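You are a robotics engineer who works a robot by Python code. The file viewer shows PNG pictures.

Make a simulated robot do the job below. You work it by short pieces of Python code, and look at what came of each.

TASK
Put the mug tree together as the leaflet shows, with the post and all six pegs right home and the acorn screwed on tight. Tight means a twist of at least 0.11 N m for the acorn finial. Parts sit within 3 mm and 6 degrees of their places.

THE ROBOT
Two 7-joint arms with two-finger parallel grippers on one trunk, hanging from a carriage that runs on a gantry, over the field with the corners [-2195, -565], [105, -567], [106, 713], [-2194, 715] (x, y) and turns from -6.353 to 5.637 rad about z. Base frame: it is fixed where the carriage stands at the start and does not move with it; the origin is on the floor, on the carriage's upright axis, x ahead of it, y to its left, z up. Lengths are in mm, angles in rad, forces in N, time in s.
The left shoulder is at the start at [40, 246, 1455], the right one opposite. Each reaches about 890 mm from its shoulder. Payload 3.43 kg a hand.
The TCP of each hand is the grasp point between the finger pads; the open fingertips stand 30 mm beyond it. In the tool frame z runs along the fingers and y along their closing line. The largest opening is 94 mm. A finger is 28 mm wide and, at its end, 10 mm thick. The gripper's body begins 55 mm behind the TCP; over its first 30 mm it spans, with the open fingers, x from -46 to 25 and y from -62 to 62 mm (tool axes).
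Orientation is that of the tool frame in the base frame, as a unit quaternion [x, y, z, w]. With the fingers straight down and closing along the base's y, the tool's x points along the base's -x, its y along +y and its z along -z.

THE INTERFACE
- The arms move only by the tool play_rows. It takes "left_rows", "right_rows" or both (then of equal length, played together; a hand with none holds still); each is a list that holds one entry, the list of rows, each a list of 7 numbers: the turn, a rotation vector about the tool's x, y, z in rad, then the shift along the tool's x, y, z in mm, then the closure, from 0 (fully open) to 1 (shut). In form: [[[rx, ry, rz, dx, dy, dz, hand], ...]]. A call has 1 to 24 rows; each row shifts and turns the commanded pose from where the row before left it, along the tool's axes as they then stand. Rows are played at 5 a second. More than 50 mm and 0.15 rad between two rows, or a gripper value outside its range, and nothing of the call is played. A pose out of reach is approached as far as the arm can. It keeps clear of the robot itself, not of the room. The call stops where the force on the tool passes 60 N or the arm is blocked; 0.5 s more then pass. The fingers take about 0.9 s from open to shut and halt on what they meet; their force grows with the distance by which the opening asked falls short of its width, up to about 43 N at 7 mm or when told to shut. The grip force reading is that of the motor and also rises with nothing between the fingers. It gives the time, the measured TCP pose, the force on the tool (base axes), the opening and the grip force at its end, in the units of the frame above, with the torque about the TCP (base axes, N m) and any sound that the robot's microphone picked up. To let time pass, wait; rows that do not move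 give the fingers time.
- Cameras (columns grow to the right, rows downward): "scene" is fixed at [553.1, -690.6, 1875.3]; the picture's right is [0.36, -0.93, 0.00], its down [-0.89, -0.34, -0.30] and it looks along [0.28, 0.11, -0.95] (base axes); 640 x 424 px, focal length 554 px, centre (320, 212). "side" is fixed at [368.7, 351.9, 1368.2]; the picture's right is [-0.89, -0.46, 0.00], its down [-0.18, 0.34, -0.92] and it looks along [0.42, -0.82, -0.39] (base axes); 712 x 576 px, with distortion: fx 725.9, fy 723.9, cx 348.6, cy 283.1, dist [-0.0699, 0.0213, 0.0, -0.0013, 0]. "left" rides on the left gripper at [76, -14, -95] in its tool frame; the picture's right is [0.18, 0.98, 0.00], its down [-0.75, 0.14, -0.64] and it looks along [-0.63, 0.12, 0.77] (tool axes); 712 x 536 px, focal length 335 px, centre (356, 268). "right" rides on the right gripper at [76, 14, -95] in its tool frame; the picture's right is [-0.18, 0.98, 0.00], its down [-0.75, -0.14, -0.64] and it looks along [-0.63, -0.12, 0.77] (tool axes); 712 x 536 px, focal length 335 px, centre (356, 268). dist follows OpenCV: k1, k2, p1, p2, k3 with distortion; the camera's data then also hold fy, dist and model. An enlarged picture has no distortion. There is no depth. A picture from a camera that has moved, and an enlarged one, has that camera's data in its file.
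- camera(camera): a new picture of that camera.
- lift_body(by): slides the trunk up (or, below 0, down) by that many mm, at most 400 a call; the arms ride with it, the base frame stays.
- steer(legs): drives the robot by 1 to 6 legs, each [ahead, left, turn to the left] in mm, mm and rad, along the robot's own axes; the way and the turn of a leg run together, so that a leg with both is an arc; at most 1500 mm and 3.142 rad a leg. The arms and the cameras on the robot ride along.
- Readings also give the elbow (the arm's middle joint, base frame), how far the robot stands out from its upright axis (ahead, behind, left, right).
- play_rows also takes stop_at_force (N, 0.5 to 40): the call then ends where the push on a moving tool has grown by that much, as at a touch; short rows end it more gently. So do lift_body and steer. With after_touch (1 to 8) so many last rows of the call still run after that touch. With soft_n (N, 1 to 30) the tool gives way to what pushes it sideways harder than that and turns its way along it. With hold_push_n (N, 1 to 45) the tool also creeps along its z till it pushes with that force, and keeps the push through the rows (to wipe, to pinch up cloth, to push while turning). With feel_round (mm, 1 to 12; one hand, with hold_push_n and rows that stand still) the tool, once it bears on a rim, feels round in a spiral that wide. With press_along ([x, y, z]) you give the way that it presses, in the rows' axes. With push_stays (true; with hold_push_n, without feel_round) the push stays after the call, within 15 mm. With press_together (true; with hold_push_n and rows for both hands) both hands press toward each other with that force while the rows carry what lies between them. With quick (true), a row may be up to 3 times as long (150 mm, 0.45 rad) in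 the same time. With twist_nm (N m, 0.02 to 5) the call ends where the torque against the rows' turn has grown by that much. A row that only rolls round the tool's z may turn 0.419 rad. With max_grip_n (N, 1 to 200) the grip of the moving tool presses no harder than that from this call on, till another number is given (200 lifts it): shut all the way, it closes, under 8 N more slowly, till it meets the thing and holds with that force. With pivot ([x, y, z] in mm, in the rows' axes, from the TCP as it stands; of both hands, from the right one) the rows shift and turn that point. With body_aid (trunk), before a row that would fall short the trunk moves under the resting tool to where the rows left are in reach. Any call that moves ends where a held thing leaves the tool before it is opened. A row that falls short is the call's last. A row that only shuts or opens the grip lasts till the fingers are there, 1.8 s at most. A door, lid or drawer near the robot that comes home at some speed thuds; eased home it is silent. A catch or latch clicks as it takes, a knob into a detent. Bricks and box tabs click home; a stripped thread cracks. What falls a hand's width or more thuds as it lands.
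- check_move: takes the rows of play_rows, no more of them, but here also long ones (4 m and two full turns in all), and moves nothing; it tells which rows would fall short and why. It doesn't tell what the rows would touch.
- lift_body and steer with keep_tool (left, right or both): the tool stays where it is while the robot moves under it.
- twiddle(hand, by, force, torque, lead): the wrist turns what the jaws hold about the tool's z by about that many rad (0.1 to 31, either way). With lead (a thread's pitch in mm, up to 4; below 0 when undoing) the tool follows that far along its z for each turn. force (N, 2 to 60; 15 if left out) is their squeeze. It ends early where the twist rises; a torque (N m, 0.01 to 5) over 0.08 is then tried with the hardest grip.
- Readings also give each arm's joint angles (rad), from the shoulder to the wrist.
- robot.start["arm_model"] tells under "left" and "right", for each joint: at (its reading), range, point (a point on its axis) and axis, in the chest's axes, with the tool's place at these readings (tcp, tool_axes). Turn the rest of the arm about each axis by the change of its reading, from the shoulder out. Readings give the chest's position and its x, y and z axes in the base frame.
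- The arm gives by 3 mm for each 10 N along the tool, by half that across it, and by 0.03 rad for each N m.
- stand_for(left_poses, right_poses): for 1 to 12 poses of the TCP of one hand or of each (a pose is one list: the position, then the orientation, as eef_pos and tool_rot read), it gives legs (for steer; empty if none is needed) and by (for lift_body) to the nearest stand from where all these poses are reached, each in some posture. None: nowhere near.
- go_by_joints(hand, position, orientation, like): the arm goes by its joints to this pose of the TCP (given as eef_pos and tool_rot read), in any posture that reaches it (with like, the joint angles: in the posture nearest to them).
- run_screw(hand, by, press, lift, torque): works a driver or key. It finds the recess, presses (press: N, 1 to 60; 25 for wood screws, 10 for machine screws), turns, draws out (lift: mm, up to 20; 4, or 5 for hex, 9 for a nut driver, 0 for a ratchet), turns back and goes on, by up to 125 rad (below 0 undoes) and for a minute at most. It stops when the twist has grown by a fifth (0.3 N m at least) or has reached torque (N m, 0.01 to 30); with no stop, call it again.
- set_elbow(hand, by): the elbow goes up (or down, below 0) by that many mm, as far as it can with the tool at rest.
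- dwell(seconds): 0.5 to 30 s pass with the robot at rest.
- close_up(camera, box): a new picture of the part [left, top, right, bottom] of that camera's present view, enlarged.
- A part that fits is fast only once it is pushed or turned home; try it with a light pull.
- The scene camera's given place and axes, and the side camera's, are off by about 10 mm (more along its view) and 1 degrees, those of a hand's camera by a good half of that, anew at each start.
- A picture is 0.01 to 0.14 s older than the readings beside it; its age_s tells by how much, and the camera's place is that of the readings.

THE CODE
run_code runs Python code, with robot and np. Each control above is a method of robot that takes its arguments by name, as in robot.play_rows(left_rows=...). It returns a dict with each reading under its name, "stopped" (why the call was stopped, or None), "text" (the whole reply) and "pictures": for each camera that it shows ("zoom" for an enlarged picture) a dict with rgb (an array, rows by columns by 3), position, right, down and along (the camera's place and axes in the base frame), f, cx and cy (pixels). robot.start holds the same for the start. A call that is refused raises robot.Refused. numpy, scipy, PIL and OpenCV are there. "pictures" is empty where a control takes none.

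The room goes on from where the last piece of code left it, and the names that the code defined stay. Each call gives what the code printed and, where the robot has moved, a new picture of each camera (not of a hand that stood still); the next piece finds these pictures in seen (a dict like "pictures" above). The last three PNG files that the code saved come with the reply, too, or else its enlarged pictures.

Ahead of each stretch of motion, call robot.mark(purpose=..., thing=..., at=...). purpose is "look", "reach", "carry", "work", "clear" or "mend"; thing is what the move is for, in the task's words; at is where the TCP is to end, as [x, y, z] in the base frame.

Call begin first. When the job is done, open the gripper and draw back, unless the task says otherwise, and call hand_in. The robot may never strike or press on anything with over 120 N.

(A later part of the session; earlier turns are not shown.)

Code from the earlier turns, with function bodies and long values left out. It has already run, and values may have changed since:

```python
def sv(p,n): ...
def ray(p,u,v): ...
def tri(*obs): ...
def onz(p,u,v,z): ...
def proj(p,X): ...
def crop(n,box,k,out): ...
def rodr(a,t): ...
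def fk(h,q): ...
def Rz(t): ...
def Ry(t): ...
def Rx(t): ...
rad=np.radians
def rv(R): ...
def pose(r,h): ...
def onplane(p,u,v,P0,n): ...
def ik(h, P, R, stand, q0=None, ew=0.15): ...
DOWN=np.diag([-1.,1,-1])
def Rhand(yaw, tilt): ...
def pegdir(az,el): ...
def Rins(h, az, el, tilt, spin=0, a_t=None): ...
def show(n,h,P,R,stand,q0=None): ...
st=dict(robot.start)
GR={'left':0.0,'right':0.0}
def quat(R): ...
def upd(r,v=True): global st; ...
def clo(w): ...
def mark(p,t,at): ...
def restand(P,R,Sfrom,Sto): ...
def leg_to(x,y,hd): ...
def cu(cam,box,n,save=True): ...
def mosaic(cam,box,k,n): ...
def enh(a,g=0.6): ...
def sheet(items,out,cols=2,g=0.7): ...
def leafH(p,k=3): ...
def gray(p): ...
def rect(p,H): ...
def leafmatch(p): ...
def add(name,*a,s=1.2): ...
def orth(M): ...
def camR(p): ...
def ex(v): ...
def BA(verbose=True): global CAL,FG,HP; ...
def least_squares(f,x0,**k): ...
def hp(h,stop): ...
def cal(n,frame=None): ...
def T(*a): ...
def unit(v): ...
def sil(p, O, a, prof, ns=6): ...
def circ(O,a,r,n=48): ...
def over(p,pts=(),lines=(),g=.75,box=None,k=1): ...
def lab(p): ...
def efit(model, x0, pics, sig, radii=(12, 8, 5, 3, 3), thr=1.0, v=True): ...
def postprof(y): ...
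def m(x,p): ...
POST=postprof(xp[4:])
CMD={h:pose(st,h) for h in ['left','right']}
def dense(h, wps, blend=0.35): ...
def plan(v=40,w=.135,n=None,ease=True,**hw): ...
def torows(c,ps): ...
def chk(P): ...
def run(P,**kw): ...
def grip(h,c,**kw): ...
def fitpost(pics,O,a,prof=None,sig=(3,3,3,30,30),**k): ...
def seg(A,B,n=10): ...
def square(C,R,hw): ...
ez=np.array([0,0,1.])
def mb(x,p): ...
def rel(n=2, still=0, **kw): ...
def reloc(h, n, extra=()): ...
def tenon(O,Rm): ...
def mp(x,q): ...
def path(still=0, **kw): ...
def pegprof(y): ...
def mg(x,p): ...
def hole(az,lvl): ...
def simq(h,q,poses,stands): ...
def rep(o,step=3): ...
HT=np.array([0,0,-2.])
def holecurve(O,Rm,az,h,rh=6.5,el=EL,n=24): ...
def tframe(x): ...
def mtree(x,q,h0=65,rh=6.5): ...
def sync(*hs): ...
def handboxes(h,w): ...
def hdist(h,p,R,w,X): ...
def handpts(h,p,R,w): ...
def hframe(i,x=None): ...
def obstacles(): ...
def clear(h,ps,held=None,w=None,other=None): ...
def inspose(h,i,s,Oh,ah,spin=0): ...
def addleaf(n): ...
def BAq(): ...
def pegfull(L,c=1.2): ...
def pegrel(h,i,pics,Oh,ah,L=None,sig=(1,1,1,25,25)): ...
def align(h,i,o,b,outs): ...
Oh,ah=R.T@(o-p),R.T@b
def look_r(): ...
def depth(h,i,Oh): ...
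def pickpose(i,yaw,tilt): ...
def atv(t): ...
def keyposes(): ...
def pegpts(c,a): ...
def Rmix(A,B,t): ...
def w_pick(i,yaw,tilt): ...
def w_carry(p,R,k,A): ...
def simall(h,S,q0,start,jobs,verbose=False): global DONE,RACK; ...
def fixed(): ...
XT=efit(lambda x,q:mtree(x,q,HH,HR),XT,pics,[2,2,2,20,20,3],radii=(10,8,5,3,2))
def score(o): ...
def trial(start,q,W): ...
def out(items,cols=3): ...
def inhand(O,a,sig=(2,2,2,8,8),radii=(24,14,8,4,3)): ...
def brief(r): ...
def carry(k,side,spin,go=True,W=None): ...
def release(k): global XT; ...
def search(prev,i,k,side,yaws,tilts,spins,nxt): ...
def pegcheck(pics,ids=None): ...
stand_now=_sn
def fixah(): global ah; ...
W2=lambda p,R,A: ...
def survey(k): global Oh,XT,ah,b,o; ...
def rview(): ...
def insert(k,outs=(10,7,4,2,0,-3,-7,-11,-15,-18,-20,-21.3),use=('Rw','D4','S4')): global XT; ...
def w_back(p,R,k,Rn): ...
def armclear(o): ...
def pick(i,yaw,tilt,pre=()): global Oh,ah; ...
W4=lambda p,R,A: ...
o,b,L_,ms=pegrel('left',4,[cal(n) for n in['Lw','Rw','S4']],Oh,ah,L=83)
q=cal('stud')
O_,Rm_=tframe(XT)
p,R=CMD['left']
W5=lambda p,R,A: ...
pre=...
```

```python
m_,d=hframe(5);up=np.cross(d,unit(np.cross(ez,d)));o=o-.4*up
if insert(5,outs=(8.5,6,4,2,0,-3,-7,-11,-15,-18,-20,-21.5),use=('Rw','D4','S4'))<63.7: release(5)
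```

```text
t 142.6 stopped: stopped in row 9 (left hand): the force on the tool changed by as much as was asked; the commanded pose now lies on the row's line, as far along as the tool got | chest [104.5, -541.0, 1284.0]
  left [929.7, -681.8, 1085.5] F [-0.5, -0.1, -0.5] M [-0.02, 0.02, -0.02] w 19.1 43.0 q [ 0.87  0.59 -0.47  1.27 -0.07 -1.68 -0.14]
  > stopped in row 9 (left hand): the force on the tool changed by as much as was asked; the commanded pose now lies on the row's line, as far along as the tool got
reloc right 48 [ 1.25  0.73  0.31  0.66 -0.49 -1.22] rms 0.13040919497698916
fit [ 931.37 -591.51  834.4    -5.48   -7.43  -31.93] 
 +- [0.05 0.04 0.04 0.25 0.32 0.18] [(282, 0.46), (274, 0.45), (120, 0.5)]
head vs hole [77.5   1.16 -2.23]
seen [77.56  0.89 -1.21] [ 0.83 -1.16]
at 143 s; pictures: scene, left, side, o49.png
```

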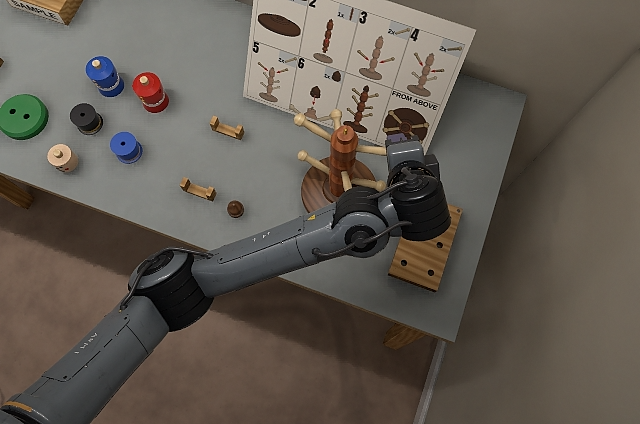

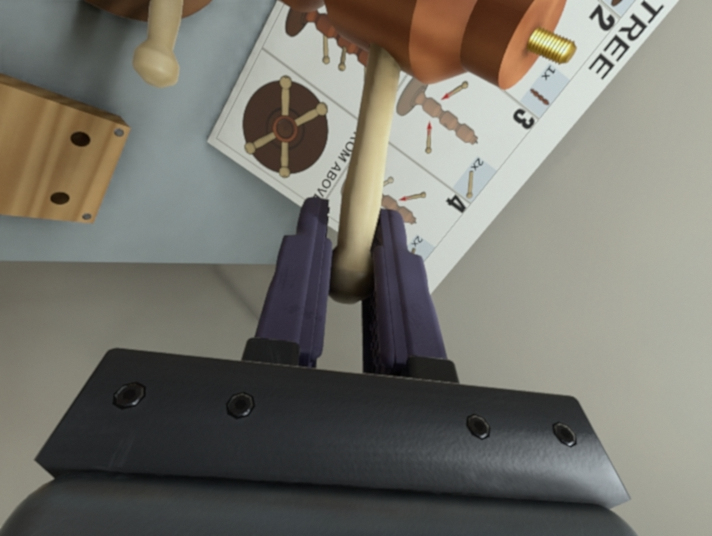

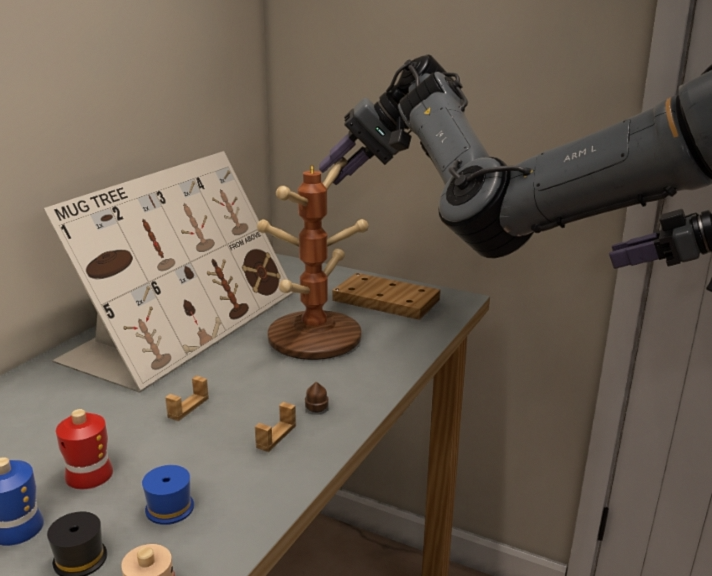

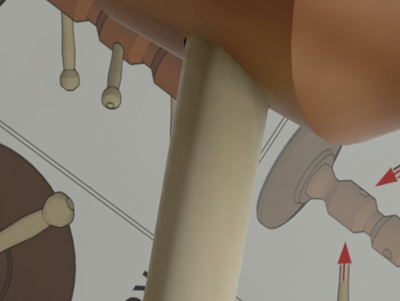

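```python
mosaic('left',[100,0,712,350],3,'Lw');reloc('left','Lw')
XT=np.array([931.38,-591.53,834.28,-.9,-2.6,-31.85])
o,b,L_,ms=pegrel('left',5,[cal(n) for n in['Lw','Rw','D4','S4']],Oh,ah,L=83)
if insert(5,outs=(-6.5,-8.5,-11,-14,-17,-19.5,-21.5),use=('Rw','D4','S4'))<63.7: release(5)
```

```text
reloc left 31 [-0.49  0.59  1.08 -1.8   2.05 -1.62] rms 0.2060512947048698
fit [  0.24  -0.1   -0.09  -3.7  -22.56  83.  ] 
 +- [0.06 0.05 0.05 0.67 1.54 3.  ] [(119, 0.49), (100, 0.26), (101, 0.44), (89, 0.25)]
head (out,side,up) [76.87 -0.51 -0.12] tip [-6.12 -1.37  1.17] angle [ 0.59 -0.89] in hand [ 1.04 -0.03 -2.07] [-0.813 -0.015 -0.582]
t 144.6 stopped: None | chest [104.6, -541.2, 1284.1]
  left [931.6, -670.2, 1078.4] F [-0.1, -0.38, 1.59] M [0.07, 0.0, -0.01] w 19.1 43.0 q [ 0.82  0.6  -0.42  1.31 -0.07 -1.66 -0.16]
reloc right 47 [ 1.39  1.02  0.38  0.69 -0.75 -1.26] rms 0.11987650982254179
fit [ 931.38 -591.53  834.28   -2.58   -2.01  -31.9 ] 
 +- [0.05 0.04 0.04 0.24 0.33 0.18] [(279, 0.46), (279, 0.46), (120, 0.49)]
head vs hole [63.39  1.2  -1.83]
seen [62.81  0.36 -0.08] [-1.58  3.2 ]
t 145.5 stopped: None | chest [104.5, -541.1, 1284.1]
  left [930.2, -669.0, 1077.7] F [-0.44, -0.46, 1.56] M [0.0, -0.02, 0.03] w 37.4 0.0 q [ 0.82  0.6  -0.42  1.31 -0.07 -1.66 -0.16]
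reloc right 36 [ 1.28  1.15  0.23  0.47 -0.43 -1.02] rms 0.12101490924782637
fit [ 931.34 -591.48  834.27   -0.58   -2.31  -31.81] 
 +- [0.05 0.04 0.04 0.26 0.32 0.17] [(239, 0.28), (273, 0.31), (121, 0.5)]
peg 1 out, side deg, sag deg [63.35 -0.6  -3.49]
peg 0 out, side deg, sag deg [63.24 -0.6  -3.54]
peg 2 out, side deg, sag deg [63.22  0.32 -3.58]
peg 3 out, side deg, sag deg [63.33  0.14 -2.69]
peg 4 out, side deg, sag deg [63.25  0.21 -3.46]
peg 5 out, side deg, sag deg [63.14  0.66 -2.79]
at 145 s; pictures: scene, left, side, o50.png
```

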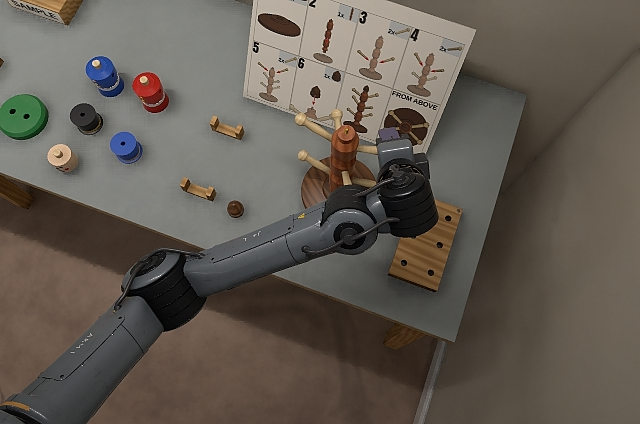

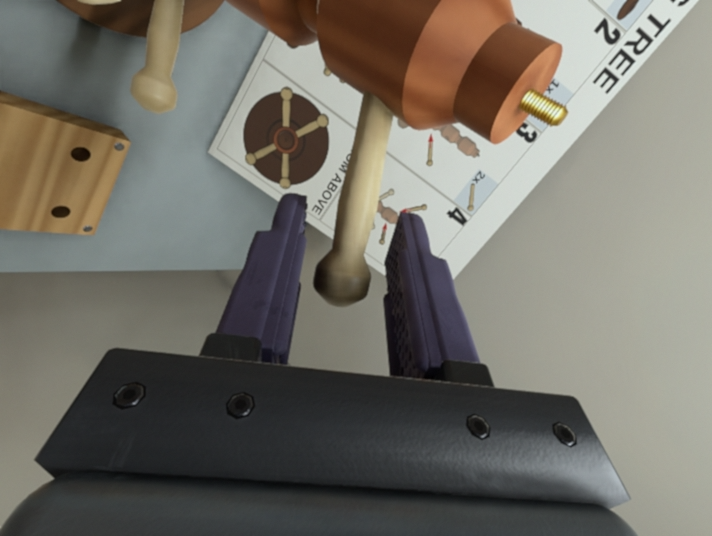

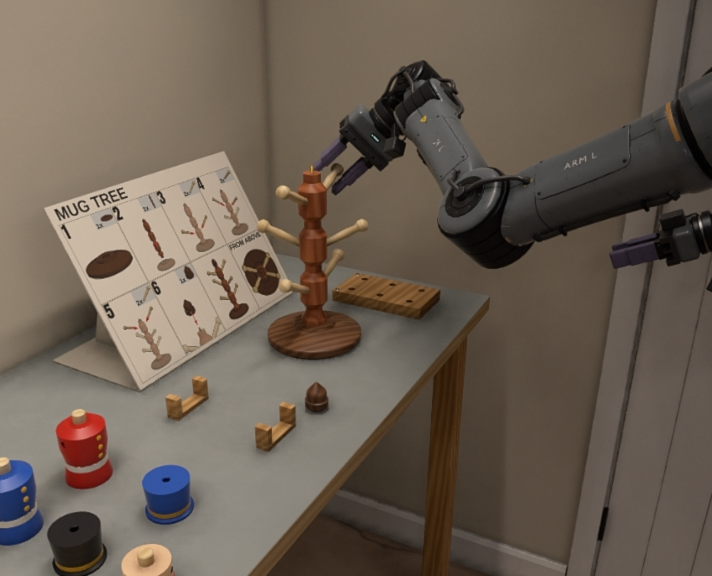

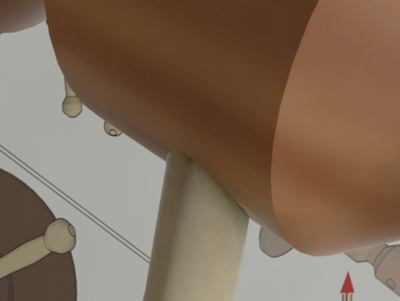

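```python
cu('side',[262,350,380,445],'da',False);cu('scene',[182,174,289,245],'sa',False);cu('right',[594,0,712,89],'ra',False)
def acprof(y):
    r0,h1,rc,h2,rb,h3,r4,h4,rt,ht=y;return [(0,r0),(h1,rc),(h2,rc),(h2+.01,rb),(h3,rb),(h4,r4),(ht,rt)]
def ma(x,q):
    O=np.array([x[0],x[1],800.8]);return np.concatenate([sil(q,O,ez,acprof(x[2:]),8).reshape(-1,8,3),circ(O+[0,0,x[5]],ez,x[4],32).reshape(4,8,3)])
pics=[cal(n) for n in['da','sa','d_post1','s_post1','R8']]
xa=efit(ma,[818.3,-404.7,13,4,17,15,15,26,12,32,2,42],pics,[2,2]+[2]*10,radii=(8,5,3,2))
ACP=acprof(xa[2:]);AC=np.array([xa[0],xa[1],800.8]);ims=[]
for q in [pics[0],pics[1],pics[4]]:
    u,v=proj(q,AC+[0,0,20]).astype(int);s=int(32*q['f']/((AC-q['position'])@q['along']));ims.append(over(q,[ma(xa,q)],box=(u-s,v-s,u+s,v+s),k=200/s,g=.55))
out(ims)
sync();p,R=CMD['left'];Ra=Rz(rad(-8))@DOWN;Pa=AC+[0,0,33]
preA=[(p-50*R[:,2]+10*hframe(5)[1],R,clo(37)),(np.array([790,-665,1085.]),Rmix(R,Ra,.3),clo(45)),(np.array([785,-500,985.]),Rmix(R,Ra,.75),clo(52)),(Pa+[0,0,75],Ra,clo(52)),(Pa,Ra,clo(52))]
o1,ps=trial(CMD['left'],st['left_joint angles'],preA);print(np.round(score(o1),2),'arm',armclear(o1));rep(o1,3);clear('left',plan(v=12,w=.05,left=preA)['left']);chk({'left':ps})
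```

```text
fit [ 818.76 -404.61   12.79    4.18   16.93   14.17   14.5    25.79   12.97   29.11    1.55   41.59] 
 +- [0.03 0.04 0.12 0.13 0.03 0.06 0.06 0.23 0.24 0.35 1.5  1.64] [(104, 0.25), (60, 0.43), (103, 0.21), (60, 0.26), (104, 0.49)]
[51.44  0.02  0.12] arm 115
0 [ 0.83  0.6  -0.42  1.35 -0.07 -1.71 -0.16] e0.0 elb [ 598. -438. 1110.] j5 [ 758. -657. 1196.] j6 [ 793. -722. 1222.]
3 [ 0.72  0.54 -0.34  1.6   0.02 -1.99 -0.08] e6.9 elb [ 579. -439. 1082.] j5 [ 700. -664. 1207.] j6 [ 728. -725. 1248.]
6 [ 0.46  0.49 -0.07  1.79  0.11 -1.99 -0.02] e51.2 elb [ 535. -404. 1030.] j5 [ 681. -602. 1173.] j6 [ 720. -649. 1223.]
9 [ 0.27  0.38  0.29  1.82  0.12 -1.99 -0.07] e40.9 elb [ 484. -384.  993.] j5 [ 696. -515. 1131.] j6 [ 752. -542. 1179.]
12 [ 0.26  0.31  0.61  1.65  0.11 -1.99 -0.17] e7.0 elb [ 469. -391.  984.] j5 [ 732. -435. 1084.] j6 [ 802. -438. 1120.]
15 [ 0.26  0.27  0.71  1.44  0.12 -1.81 -0.21] e0.0 elb [ 461. -396.  980.] j5 [ 743. -410. 1017.] j6 [ 819. -405. 1036.]
16 [ 0.26  0.27  0.71  1.41  0.12 -1.78 -0.22] e0.0 elb [ 460. -397.  979.] j5 [ 743. -410. 1007.] j6 [ 819. -405. 1024.]
left {'post': (35, 0, 2), 'pegs': (6, 0, 3), 'leaf': (218, 0, 2), 'table': (4, 47, 2), 'hand': (295, 14, 0)}
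rows 17 left hand would fall short: row 3, 4, 5, 6, 16, 17 (row 3: the arm would meet the robot's body; short by 34.0 mm and 0.087 rad; another posture of the arm reaches the last pose; with body_aid the robot looks for a place from which the rows are in reach)
at 145 s; pictures: scene, side, o51.png
```

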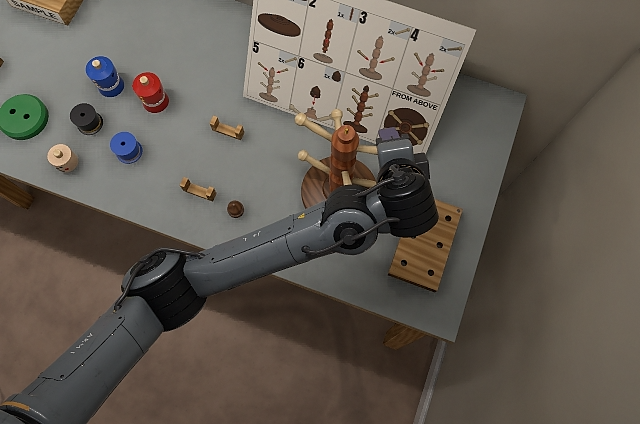

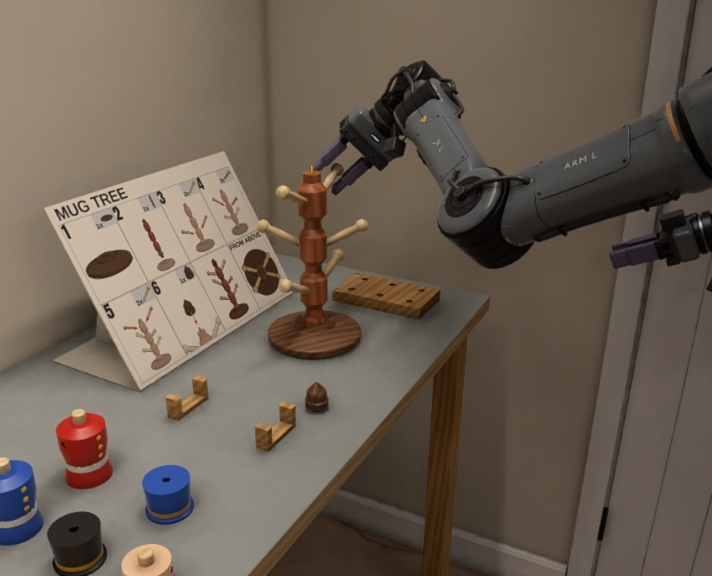

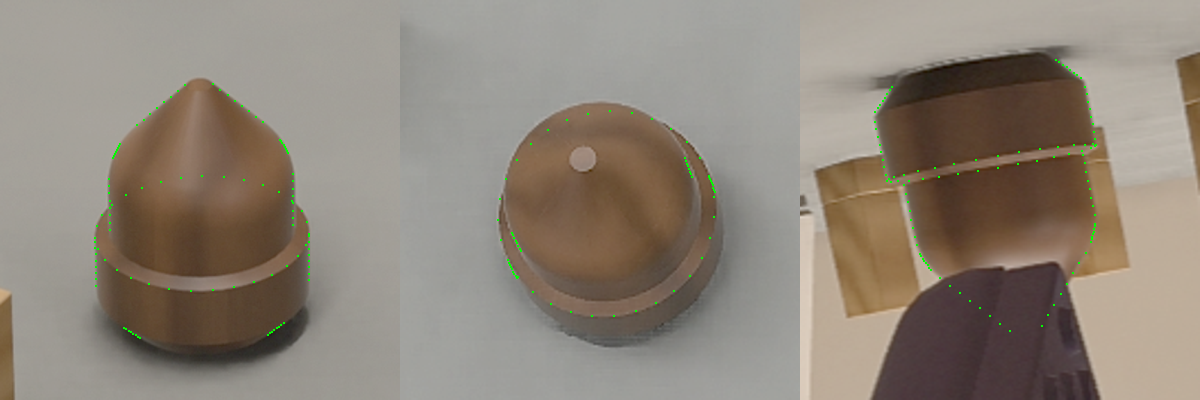

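```python
Rf=Rhand(rad(5),rad(30))
for yaw in(55,80):
    Ra=Rz(rad(yaw))@DOWN;Rg=Rhand(rad(-5),rad(50))@Rz(-rad(yaw*.6))
    preA=[(p-42*R[:,2]+16*hframe(5)[1],Rmix(R,Rf,.12),clo(37)),(np.array([810,-690,1075.]),Rmix(R,Rf,.85),clo(45)),(np.array([780,-520,975.]),Rg,clo(52)),(Pa+[0,0,62],Ra,clo(52)),(Pa,Ra,clo(52))]
    o1,ps=trial(CMD['left'],st['left_joint angles'],preA);print(np.round(score(o1),2),'arm',armclear(o1),o1[-1][0].round(2));clear('left',plan(v=8,w=.04,left=preA)['left']);chk({'left':ps})
```

```text
[0.09 0.03 0.2 ] arm 106 [ 0.26  0.36  0.49  1.32  0.85 -1.81  0.35]
left {'post': (34, 0, 2), 'pegs': (5, 2, 2), 'leaf': (206, 80, 6), 'table': (4, 81, 2), 'hand': (217, 31, 8)}
rows 23 every row is in reach
[3.33 0.02 0.16] arm 104 [ 0.27  0.38  0.46  1.3   0.94 -1.82  0.72]
left {'post': (34, 0, 2), 'pegs': (5, 2, 2), 'leaf': (205, 83, 6), 'table': (4, 84, 5), 'hand': (215, 32, 8)}
rows 25 every row is in reach
at 145 s; pictures: scene, side
```

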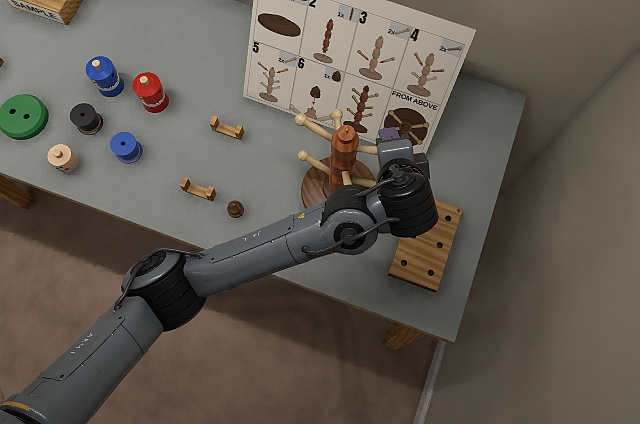

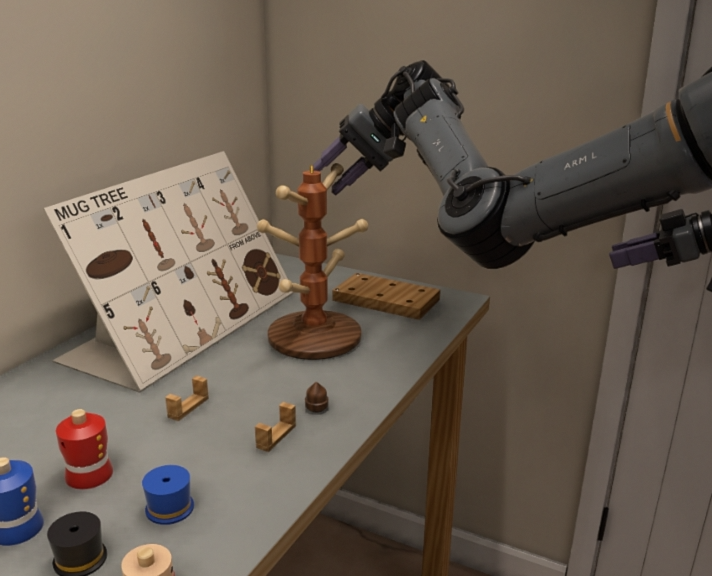

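```python
yaw=55;Ra=Rz(rad(yaw))@DOWN;Rg=Rhand(rad(-5),rad(50))@Rz(-rad(yaw*.6))
GR['left']=clo(50)
preA=[(p-45*R[:,2]+14*hframe(5)[1],Rmix(R,Rf,.08)),(np.array([810,-690,1075.]),Rmix(R,Rf,.85)),(np.array([780,-520,975.]),Rg),(Pa+[0,0,58],Ra),(Pa+[0,0,9],Ra)]
P=plan(v=36,left=preA);clear('left',P['left']);chk(P)
mark('reach','acorn',Pa);r=run(P)
def macf(O,a,q):
    c=circ(O+a*xa[5],a,xa[4],32);c[(c-O-a*xa[5])@unit(q['position']-O)<-3]=np.nan
    return np.concatenate([sil(q,O,a,ACP,8).reshape(-1,8,3),c.reshape(4,8,3)])
def fitac(pics,O,a,sig=(2,2,2,10,10),radii=(20,12,6,4,3)):
    e1=unit(np.cross(a,[0,1,0.]));e2=np.cross(a,e1);g=lambda x:(O+x[:3],unit(a+e1*x[3]/1000+e2*x[4]/1000))
    return g(efit(lambda x,q:macf(*g(x),q),np.zeros(5),pics,sig,radii=radii))
p,R=pose(st,'left');cu('left',[240,130,478,309],'la',False);q=cal('la','tool');print('by reading',R.T@(AC-p),R.T@ez)
Oa,aa=fitac([q],R.T@(AC-p),R.T@ez,sig=(2,2,1,3,3));print(Oa,aa)
out([over(q,[macf(Oa,aa,q)],g=.55,k=.8)])
```

```text
left {'post': (40, 0, 2), 'pegs': (12, 0, 2), 'leaf': (208, 22, 6), 'table': (13, 22, 2), 'hand': (217, 9, 8)}
rows 23 every row is in reach
t 150.4 stopped: None | chest [104.6, -541.1, 1284.1]
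  left [820.2, -403.5, 843.1] F [-0.5, -0.9, 0.0] M [-0.02, 0.01, -0.01] w 50.2 0.0 q [ 0.26  0.37  0.5   1.35  0.8  -1.83  0.39]
  off left [1.4 1.1 0.3] [-6. -1. -1.]
by reading [ 1.544  0.721 42.305] [ 0.005 -0.004 -1.   ]
fit [ 0.01  0.5   0.09  0.13 -0.56] 
 +- [0.13 0.06 0.17 2.97 2.89] [(65, 0.29)]
[ 1.55   1.223 42.398] [ 0.005 -0.004 -1.   ]
at 150 s; pictures: scene, left, side, o52.png
```

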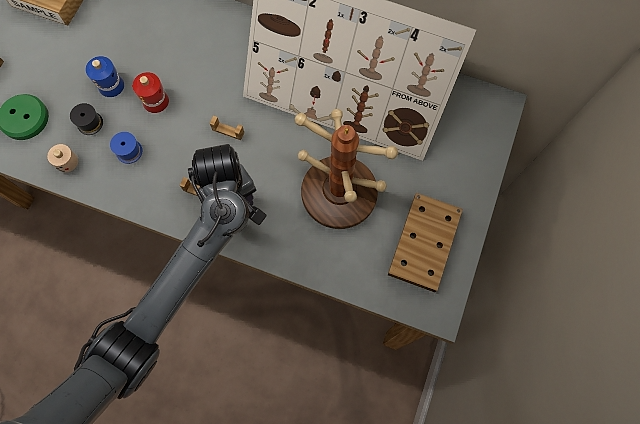

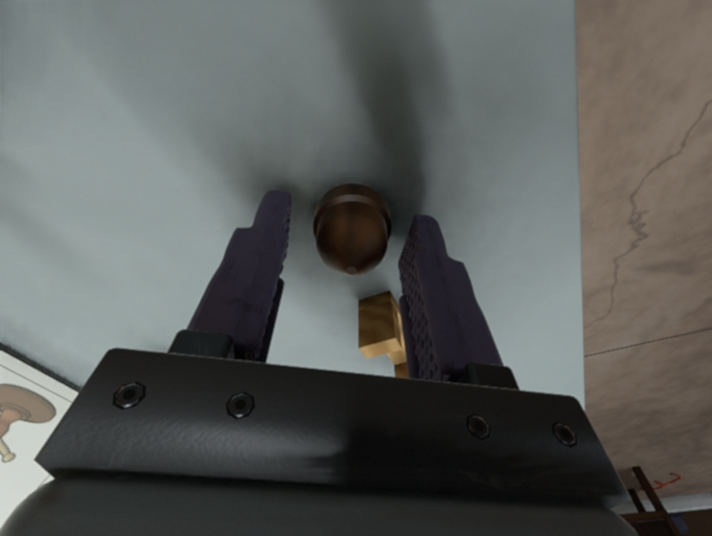

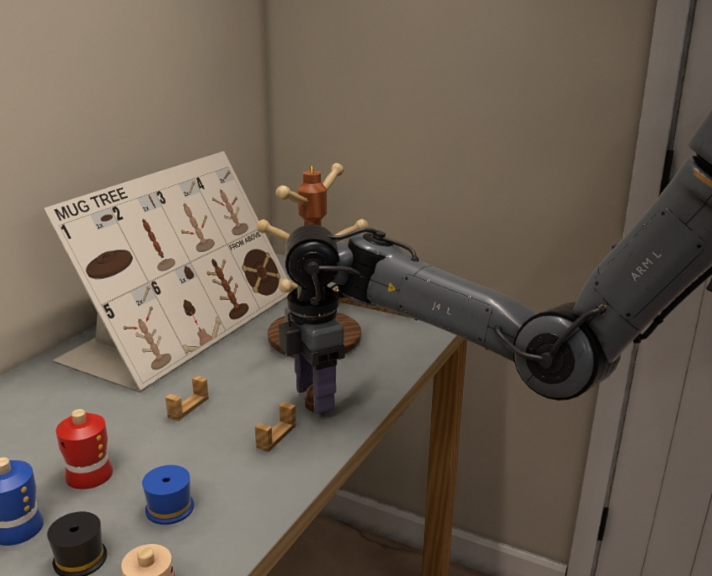

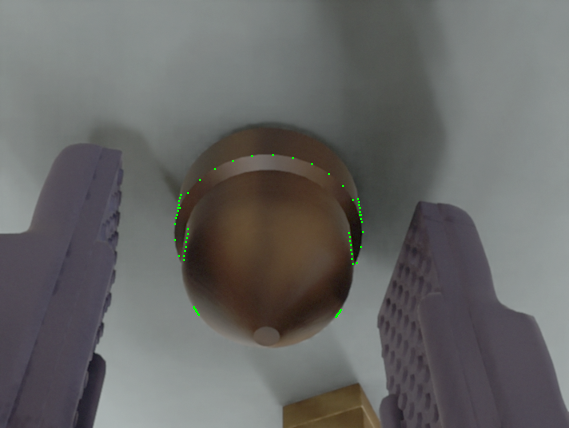

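```python
r=rel(left=(R@(Oa-[0,0,32.7]),np.cross(R[:,2],-ez)),n=[2,2,1],still=1)
r=grip('left',1.)
cu('left',[240,130,478,309],'la',False);q=cal('la','tool');Oa,aa=fitac([q],np.array([0,0,32.7]),-ez,sig=(2,2,1,10,10));print(Oa,aa);i1=over(q,[macf(Oa,aa,q)],g=.55,k=.7)
mark('carry','acorn',Pa+[0,0,10])
r=rel(left=[0,0,10],n=[1,2,3])
cu('left',[240,130,478,309],'la',False);q=cal('la','tool');Oa,aa=fitac([q],Oa,aa,sig=(2,2,2,10,10));print(Oa,aa)
out([i1,over(q,[macf(Oa,aa,q)],g=.55,k=.7)])
O_,Rm_=tframe(XT);TOP=O_+Rm_@[0,0,255.3];print(TOP)
for dz in(130,170,210):
    S=np.array(stand_now())+[0,0,0,dz];p,R=pose(st,'left');CMD['left']=(p+[0,0,dz],R)
    ps=plan(left=[([835,-430,1175],R),(TOP+[0,0,90],R),(TOP+[0,0,33],R)]+[(TOP+[0,0,33],Rz(-t)@R) for t in(1,2,3)])['left']
    o1=simq('left',st['left_joint angles'],ps,tuple(S));print(dz,np.round(score(o1),2));rep(o1,12)
sync()
```

```text
t 151.3 stopped: None | chest [104.4, -541.1, 1284.1]
  left [816.7, -403.9, 833.5] F [0.3, 0.1, -0.7] M [0.0, 0.04, -0.02] w 50.2 0.0 q [ 0.26  0.35  0.5   1.34  0.8  -1.81  0.39]
t 152.5 stopped: None | chest [104.5, -541.1, 1284.1]
  left [816.9, -404.0, 833.7] F [-0.38, 0.15, 0.24] M [-0.01, -0.01, 0.01] w 32.6 42.8 q [ 0.26  0.35  0.5   1.34  0.8  -1.81  0.39]
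fit [-0.44  0.13 -0.4   2.17  2.96] 
 +- [0.2  0.09 0.19 7.54 5.32] [(76, 0.56)]
[-0.44   0.127 32.299] [ 0.002 -0.003 -1.   ]
t 153.4 stopped: None | chest [104.5, -541.1, 1284.1]
  left [817.5, -403.6, 842.7] F [-0.4, 0.2, 0.1] M [0.03, 0.02, -0.01] w 32.6 43.2 q [ 0.25  0.37  0.49  1.35  0.8  -1.84  0.4 ]
fit [ 0.07  0.11 -0.19  1.98  8.02] 
 +- [0.2  0.11 0.18 6.97 5.94] [(72, 0.64)]
[-0.373  0.239 32.114] [ 0.004 -0.011 -1.   ]
[ 930.752 -591.335 1089.568]
130 [88.21  0.02  0.19]
0 [ 0.24  0.4   0.46  1.39  0.8  -1.89  0.42] e0.0 elb [ 482. -370. 1123.] j5 [ 755. -444. 1155.] j6 [ 819. -406. 1180.]
12 [ 0.9   0.4   0.28  0.89  0.06 -1.84  1.  ] e0.0 elb [ 591. -486. 1245.] j5 [ 858. -573. 1291.] j6 [ 930. -592. 1313.]
24 [ 0.96  0.42  0.47  0.77 -0.67 -1.83  0.  ] e0.0 elb [ 602. -482. 1264.] j5 [ 881. -534. 1292.] j6 [ 930. -591. 1313.]
34 [ 1.11  0.52  0.39  0.48 -1.07 -1.72 -0.81] e0.1 elb [ 625. -467. 1311.] j5 [ 905. -518. 1301.] j6 [ 931. -591. 1313.]
170 [59.86  0.02  0.19]
0 [ 0.24  0.4   0.46  1.39  0.8  -1.89  0.42] e0.0 elb [ 483. -370. 1163.] j5 [ 755. -445. 1195.] j6 [ 819. -407. 1220.]
12 [ 0.87  0.39  0.29  0.82  0.06 -1.75  0.87] e0.0 elb [ 586. -485. 1277.] j5 [ 856. -573. 1298.] j6 [ 930. -592. 1313.]
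24 [ 0.94  0.44  0.41  0.68 -0.68 -1.72 -0.1 ] e0.1 elb [ 602. -474. 1299.] j5 [ 881. -532. 1301.] j6 [ 930. -591. 1313.]
33 [ 1.07  0.54  0.28  0.43 -0.98 -1.58 -0.86] e0.1 elb [ 623. -462. 1342.] j5 [ 901. -519. 1312.] j6 [ 931. -591. 1313.]
210 [32.97  0.02  0.2 ]
0 [ 0.25  0.4   0.46  1.39  0.8  -1.89  0.42] e0.0 elb [ 483. -371. 1203.] j5 [ 756. -446. 1235.] j6 [ 820. -408. 1260.]
12 [ 0.86  0.38  0.3   0.73  0.1  -1.65  0.71] e0.0 elb [ 584. -486. 1314.] j5 [ 854. -575. 1306.] j6 [ 930. -592. 1313.]
24 [ 0.93  0.47  0.34  0.57 -0.64 -1.58 -0.24] e0.1 elb [ 604. -467. 1340.] j5 [ 880. -531. 1311.] j6 [ 930. -591. 1313.]
32 [ 1.05  0.54  0.19  0.36 -0.85 -1.44 -0.96] e0.1 elb [ 622. -462. 1377.] j5 [ 894. -522. 1322.] j6 [ 931. -591. 1313.]
at 153 s; pictures: scene, left, side, o53.png
```

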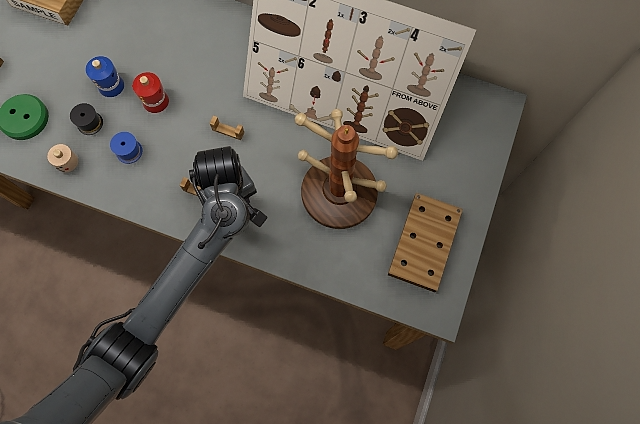

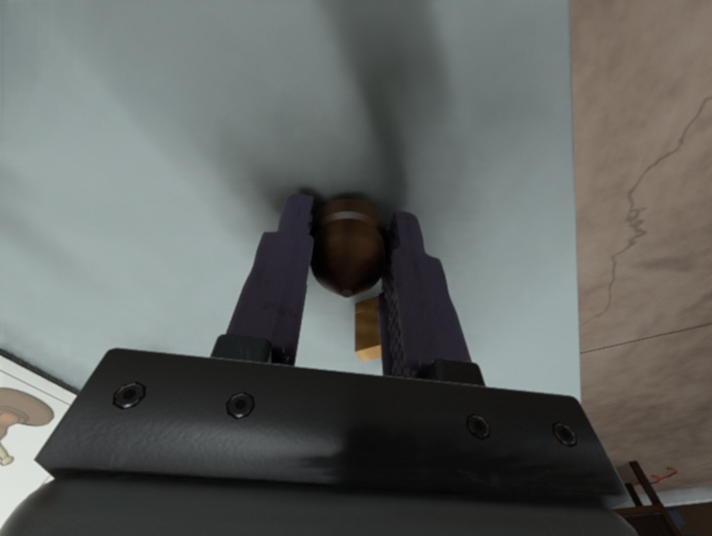

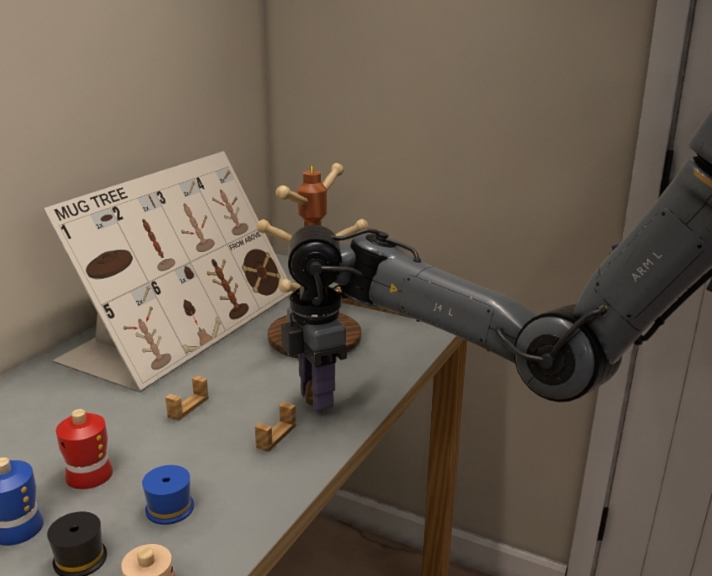

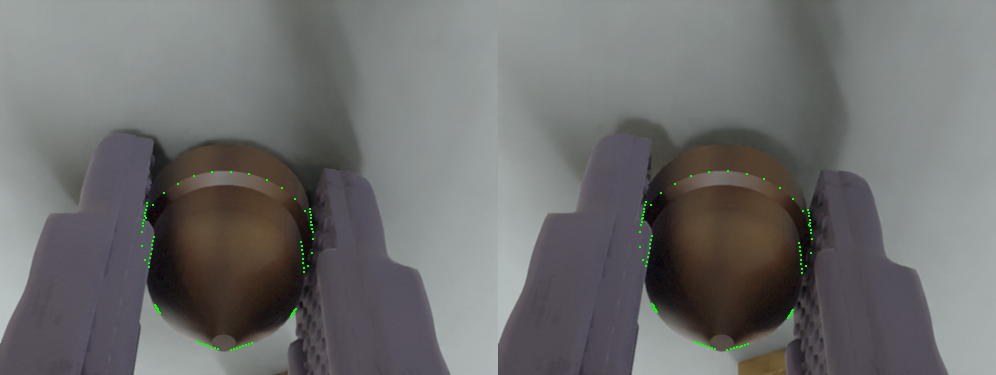

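```python
mark('carry','acorn',pose(st,'left')[0]+[0,0,205])
r=upd(robot.lift_body(by=205));sync();p,R=CMD['left']
Oa=np.array([-.4,0,32.3]);Pt=TOP+[0,0,17]-Ra@Oa
P=plan(v=34,left=[(np.array([862,-440,1150.]),Ry(-.2)@Ra),(Pt+[0,0,24],Ra),(Pt,Ra)]);clear('left',P['left'],w=33)
o1=simq('left',st['left_joint angles'],P['left'],stand_now());print(np.round(score(o1),2),armclear(o1))
tx=robot.check_move(left_rows=[torows(CMD['left'],P['left'])])['text'];print(tx)
def topview():
    cu('side',[253,105,371,201],'dt',False);cu('scene',[293,85,400,156],'stp',False)
    mosaic('right',[400,0,640,190],4,'Rw');reloc('right','Rw');q=cal('Rw');u,v=(proj(q,TOP+[0,0,10])-[q['cx'],q['cy']])/q['f']*335.2+[356,268]
    cu('right',[int(u-59),int(v-44),int(u+59),int(v+45)],'rt',False);return [cal(n) for n in['dt','rt','stp']]
def topfit(O0,show=True):
    pics=topview();T_,a_=fitpost(pics[:2],TOP,ez,[(h-255.3,r_) for h,r_ in POST[-5:]],sig=(3,3,1,6,6),radii=(16,10,6,4,3),v=False)
    O1,a1=fitac(pics[:2],O0,ez,sig=(2,2,2,10,10),radii=(10,6,4,3));print('post top',T_.round(2),'acorn - top',(O1-T_).round(2),'axis',a1.round(3))
    ims=[]
    for q in pics:
        u,v=proj(q,TOP+[0,0,15]).astype(int);s=int(45*q['f']/((TOP-q['position'])@q['along']));ims.append(over(q,[macf(O1,a1,q),sil(q,T_-255.3*a_,a_,POST)],box=(u-s,v-s,u+s,v+s),k=250/s,g=.6))
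    if show: out(ims)
    return T_,O1,a1
if 'every' in tx:
    mark('carry','acorn',Pt);r=run(P);p,R=pose(st,'left');T_,O1,a1=topfit(p+R@Oa);print(p+R@Oa-T_,R[:,2])
```

```text
t 156.4 stopped: None | chest [103.3, -539.9, 1489.2]
  left [817.5, -405.5, 1048.7] F [-0.7, 0.2, 0.6] M [0.03, -0.02, -0.01] w 32.6 43.3 q [ 0.25  0.38  0.48  1.35  0.84 -1.84  0.37]
left {'post': (15, 10, 5), 'pegs': (39, 6, 5), 'leaf': (241, 10, 5), 'table': (230, 0, 2), 'hand': (399, 6, 8)}
[0.06 0.11 0.2 ] 163
every row is in reach
t 159.1 stopped: None | chest [103.3, -539.9, 1489.3]
  left [931.3, -590.4, 1137.7] F [0.0, 0.6, 0.4] M [0.0, -0.01, 0.01] w 32.6 43.2 q [ 0.96  0.38  0.2   0.63  0.61 -1.65  0.73]
  off left [ 0.8  1.3 -1.2] [0. 0. 0.]
reloc right 40 [-0.32  0.06 -0.31  0.08  0.65 -1.13] rms 0.09647916499397141
fit [ 0.13 -0.11  0.78 -2.12 -5.09] 
 +- [0.12 0.1  0.07 6.58 4.48] [(51, 0.53), (68, 0.46)]
post top [ 930.77 -591.46 1089.69] acorn - top [ 0.89  1.28 16.49] axis [0.002 0.005 1.   ]
[ 0.759  1.385 15.71 ] [ 0.  0. -1.]
at 159 s; pictures: scene, right, left, side, o54.png
```

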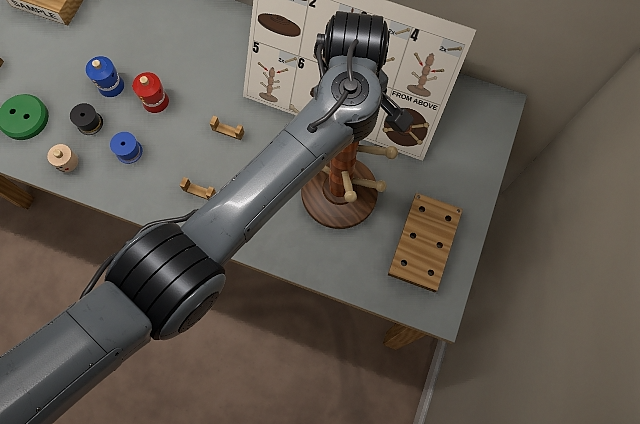

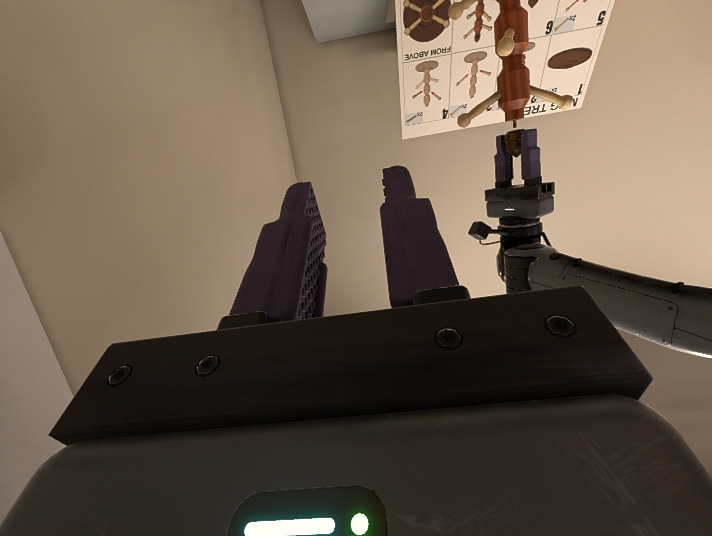

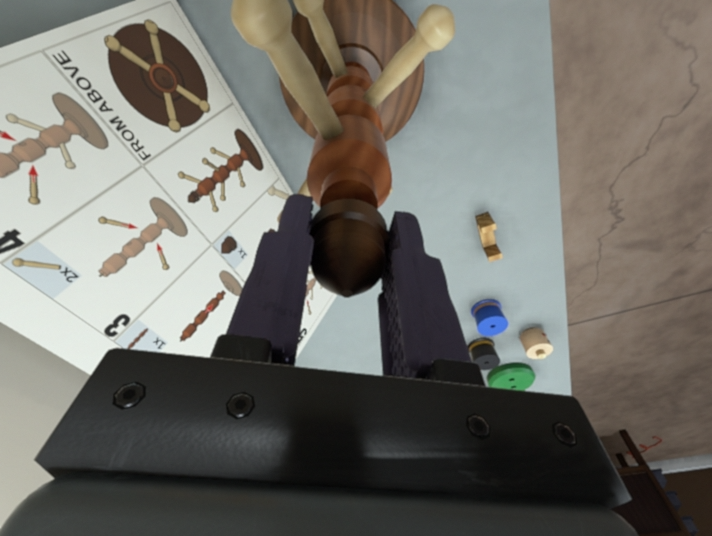

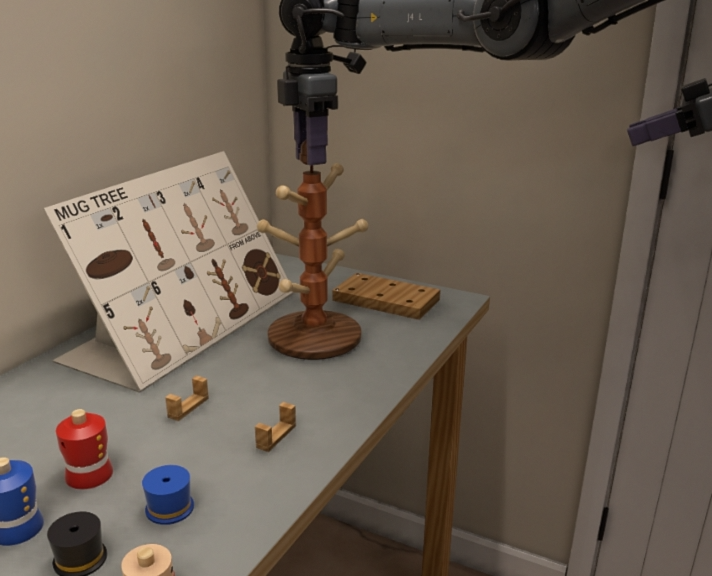

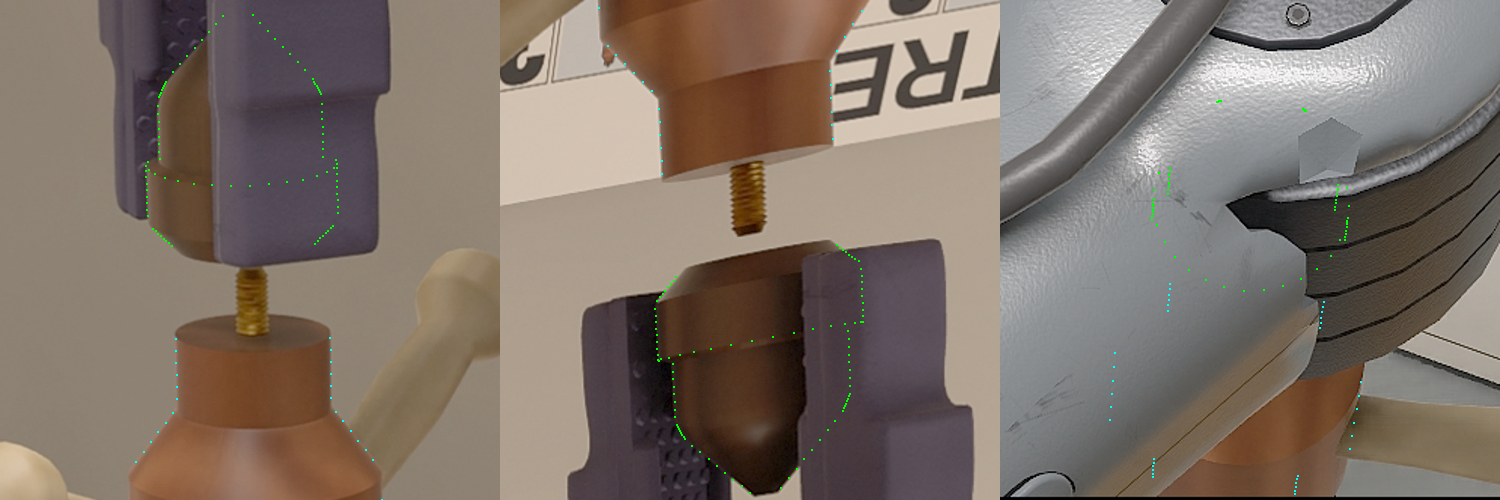

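```python
mark('work','acorn',T_+[0,0,40])
r=path(left=[[-.85,-1.3,-z] for z in(1,2.5,4,5.5,7,8.5,10,11.5,13,14.5,16)],still=2,stop_at_force=4)
p,R=pose(st,'left');T2,O1,a1=topfit(p+R@Oa+[0,0,.7]);print(p+R@Oa-T_,R[:,2])
print([l for l in r['text'].split('\n') if 'allow' in l])
```

```text
t 161.8 stopped: stopped in row 11 (left hand): the force on the tool changed by as much as was asked; the commanded pose now lies on the row's line, as far along as the tool got | chest [103.3, -539.9, 1489.3]
  left [930.6, -592.2, 1126.2] F [0.6, 0.2, -0.2] M [-0.02, -0.03, 0.01] w 32.6 43.2 q [ 0.96  0.37  0.22  0.6   0.6  -1.62  0.74]
  > stopped in row 11 (left hand): the force on the tool changed by as much as was asked; the commanded pose now lies on the row's line, as far along as the tool got
reloc right 40 [-0.17  0.14 -0.28  0.08  0.5  -1.12] rms 0.08902791482130237
fit [ 0.23 -0.07  0.18  0.31 -6.12] 
 +- [0.12 0.09 0.06 5.81 4.24] [(50, 0.45), (66, 0.27)]
post top [ 930.76 -591.81 1089.69] acorn - top [ 0.3  -0.14  5.08] axis [-0.     0.006  1.   ]
[ 0.059 -0.415  4.21 ] [ 0.  0. -1.]
["left joints allow a turn about the tool's z of: [5.061, -2.618]"]
at 162 s; pictures: scene, left, side, o55.png
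```

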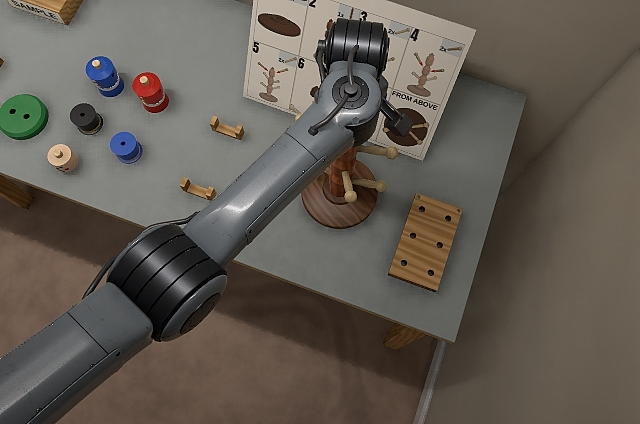

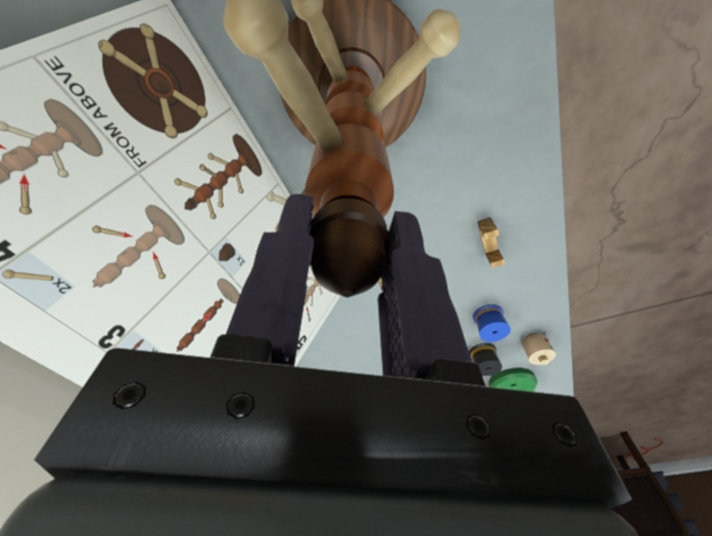

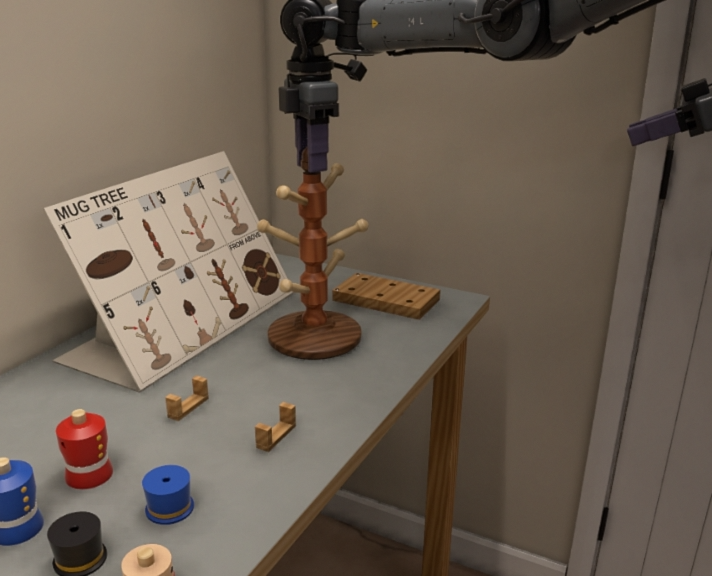

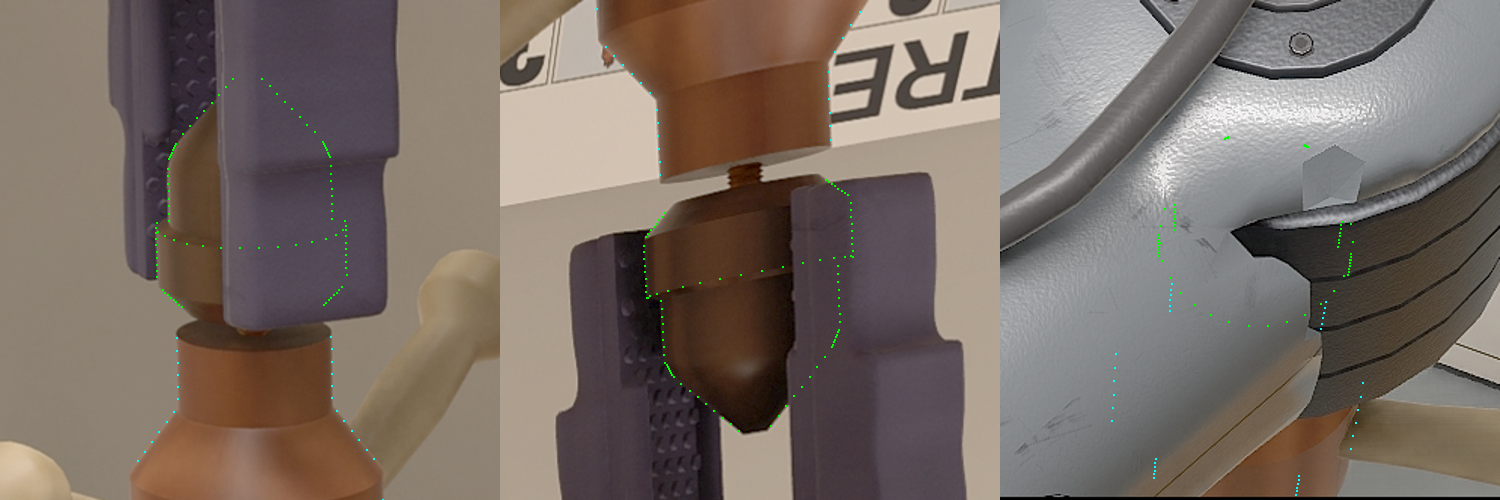

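```python
mark('work','acorn',T_+[0,0,32])
r=upd(robot.twiddle(hand='left',by=7.0,force=20,torque=0.18,lead=1.0));sync()
p,R=pose(st,'left');T2,O1,a1=topfit(T_+[0,0,4]);print(p+R@Oa-T_,R[:,2],R[:,0])
```

```text
t 175.2 stopped: None | chest [103.3, -539.9, 1489.3]
  left [929.7, -592.0, 1124.7] F [0.05, 0.0, -0.17] M [0.0, 0.02, 0.02] w 50.9 0.1 q [ 1.12  0.56  0.07  0.26 -0.94 -1.36 -1.72]
  > fingers rolled: 6.999
  > strokes: 3
reloc right 39 [-0.18  0.12 -0.24  0.1   0.48 -1.29] rms 0.10732800550360022
fit [-0.22 -0.1   0.06  1.6  -2.14] 
 +- [0.11 0.08 0.05 4.85 3.99] [(46, 0.38), (96, 0.26)]
post top [ 930.72 -591.49 1089.69] acorn - top [-0.16 -0.07  4.06] axis [-0.002  0.002  1.   ]
[-1.338 -0.56   2.709] [ 0.004  0.002 -1.   ] [0.97  0.242 0.004]
at 175 s; pictures: scene, left, side, o56.png
```

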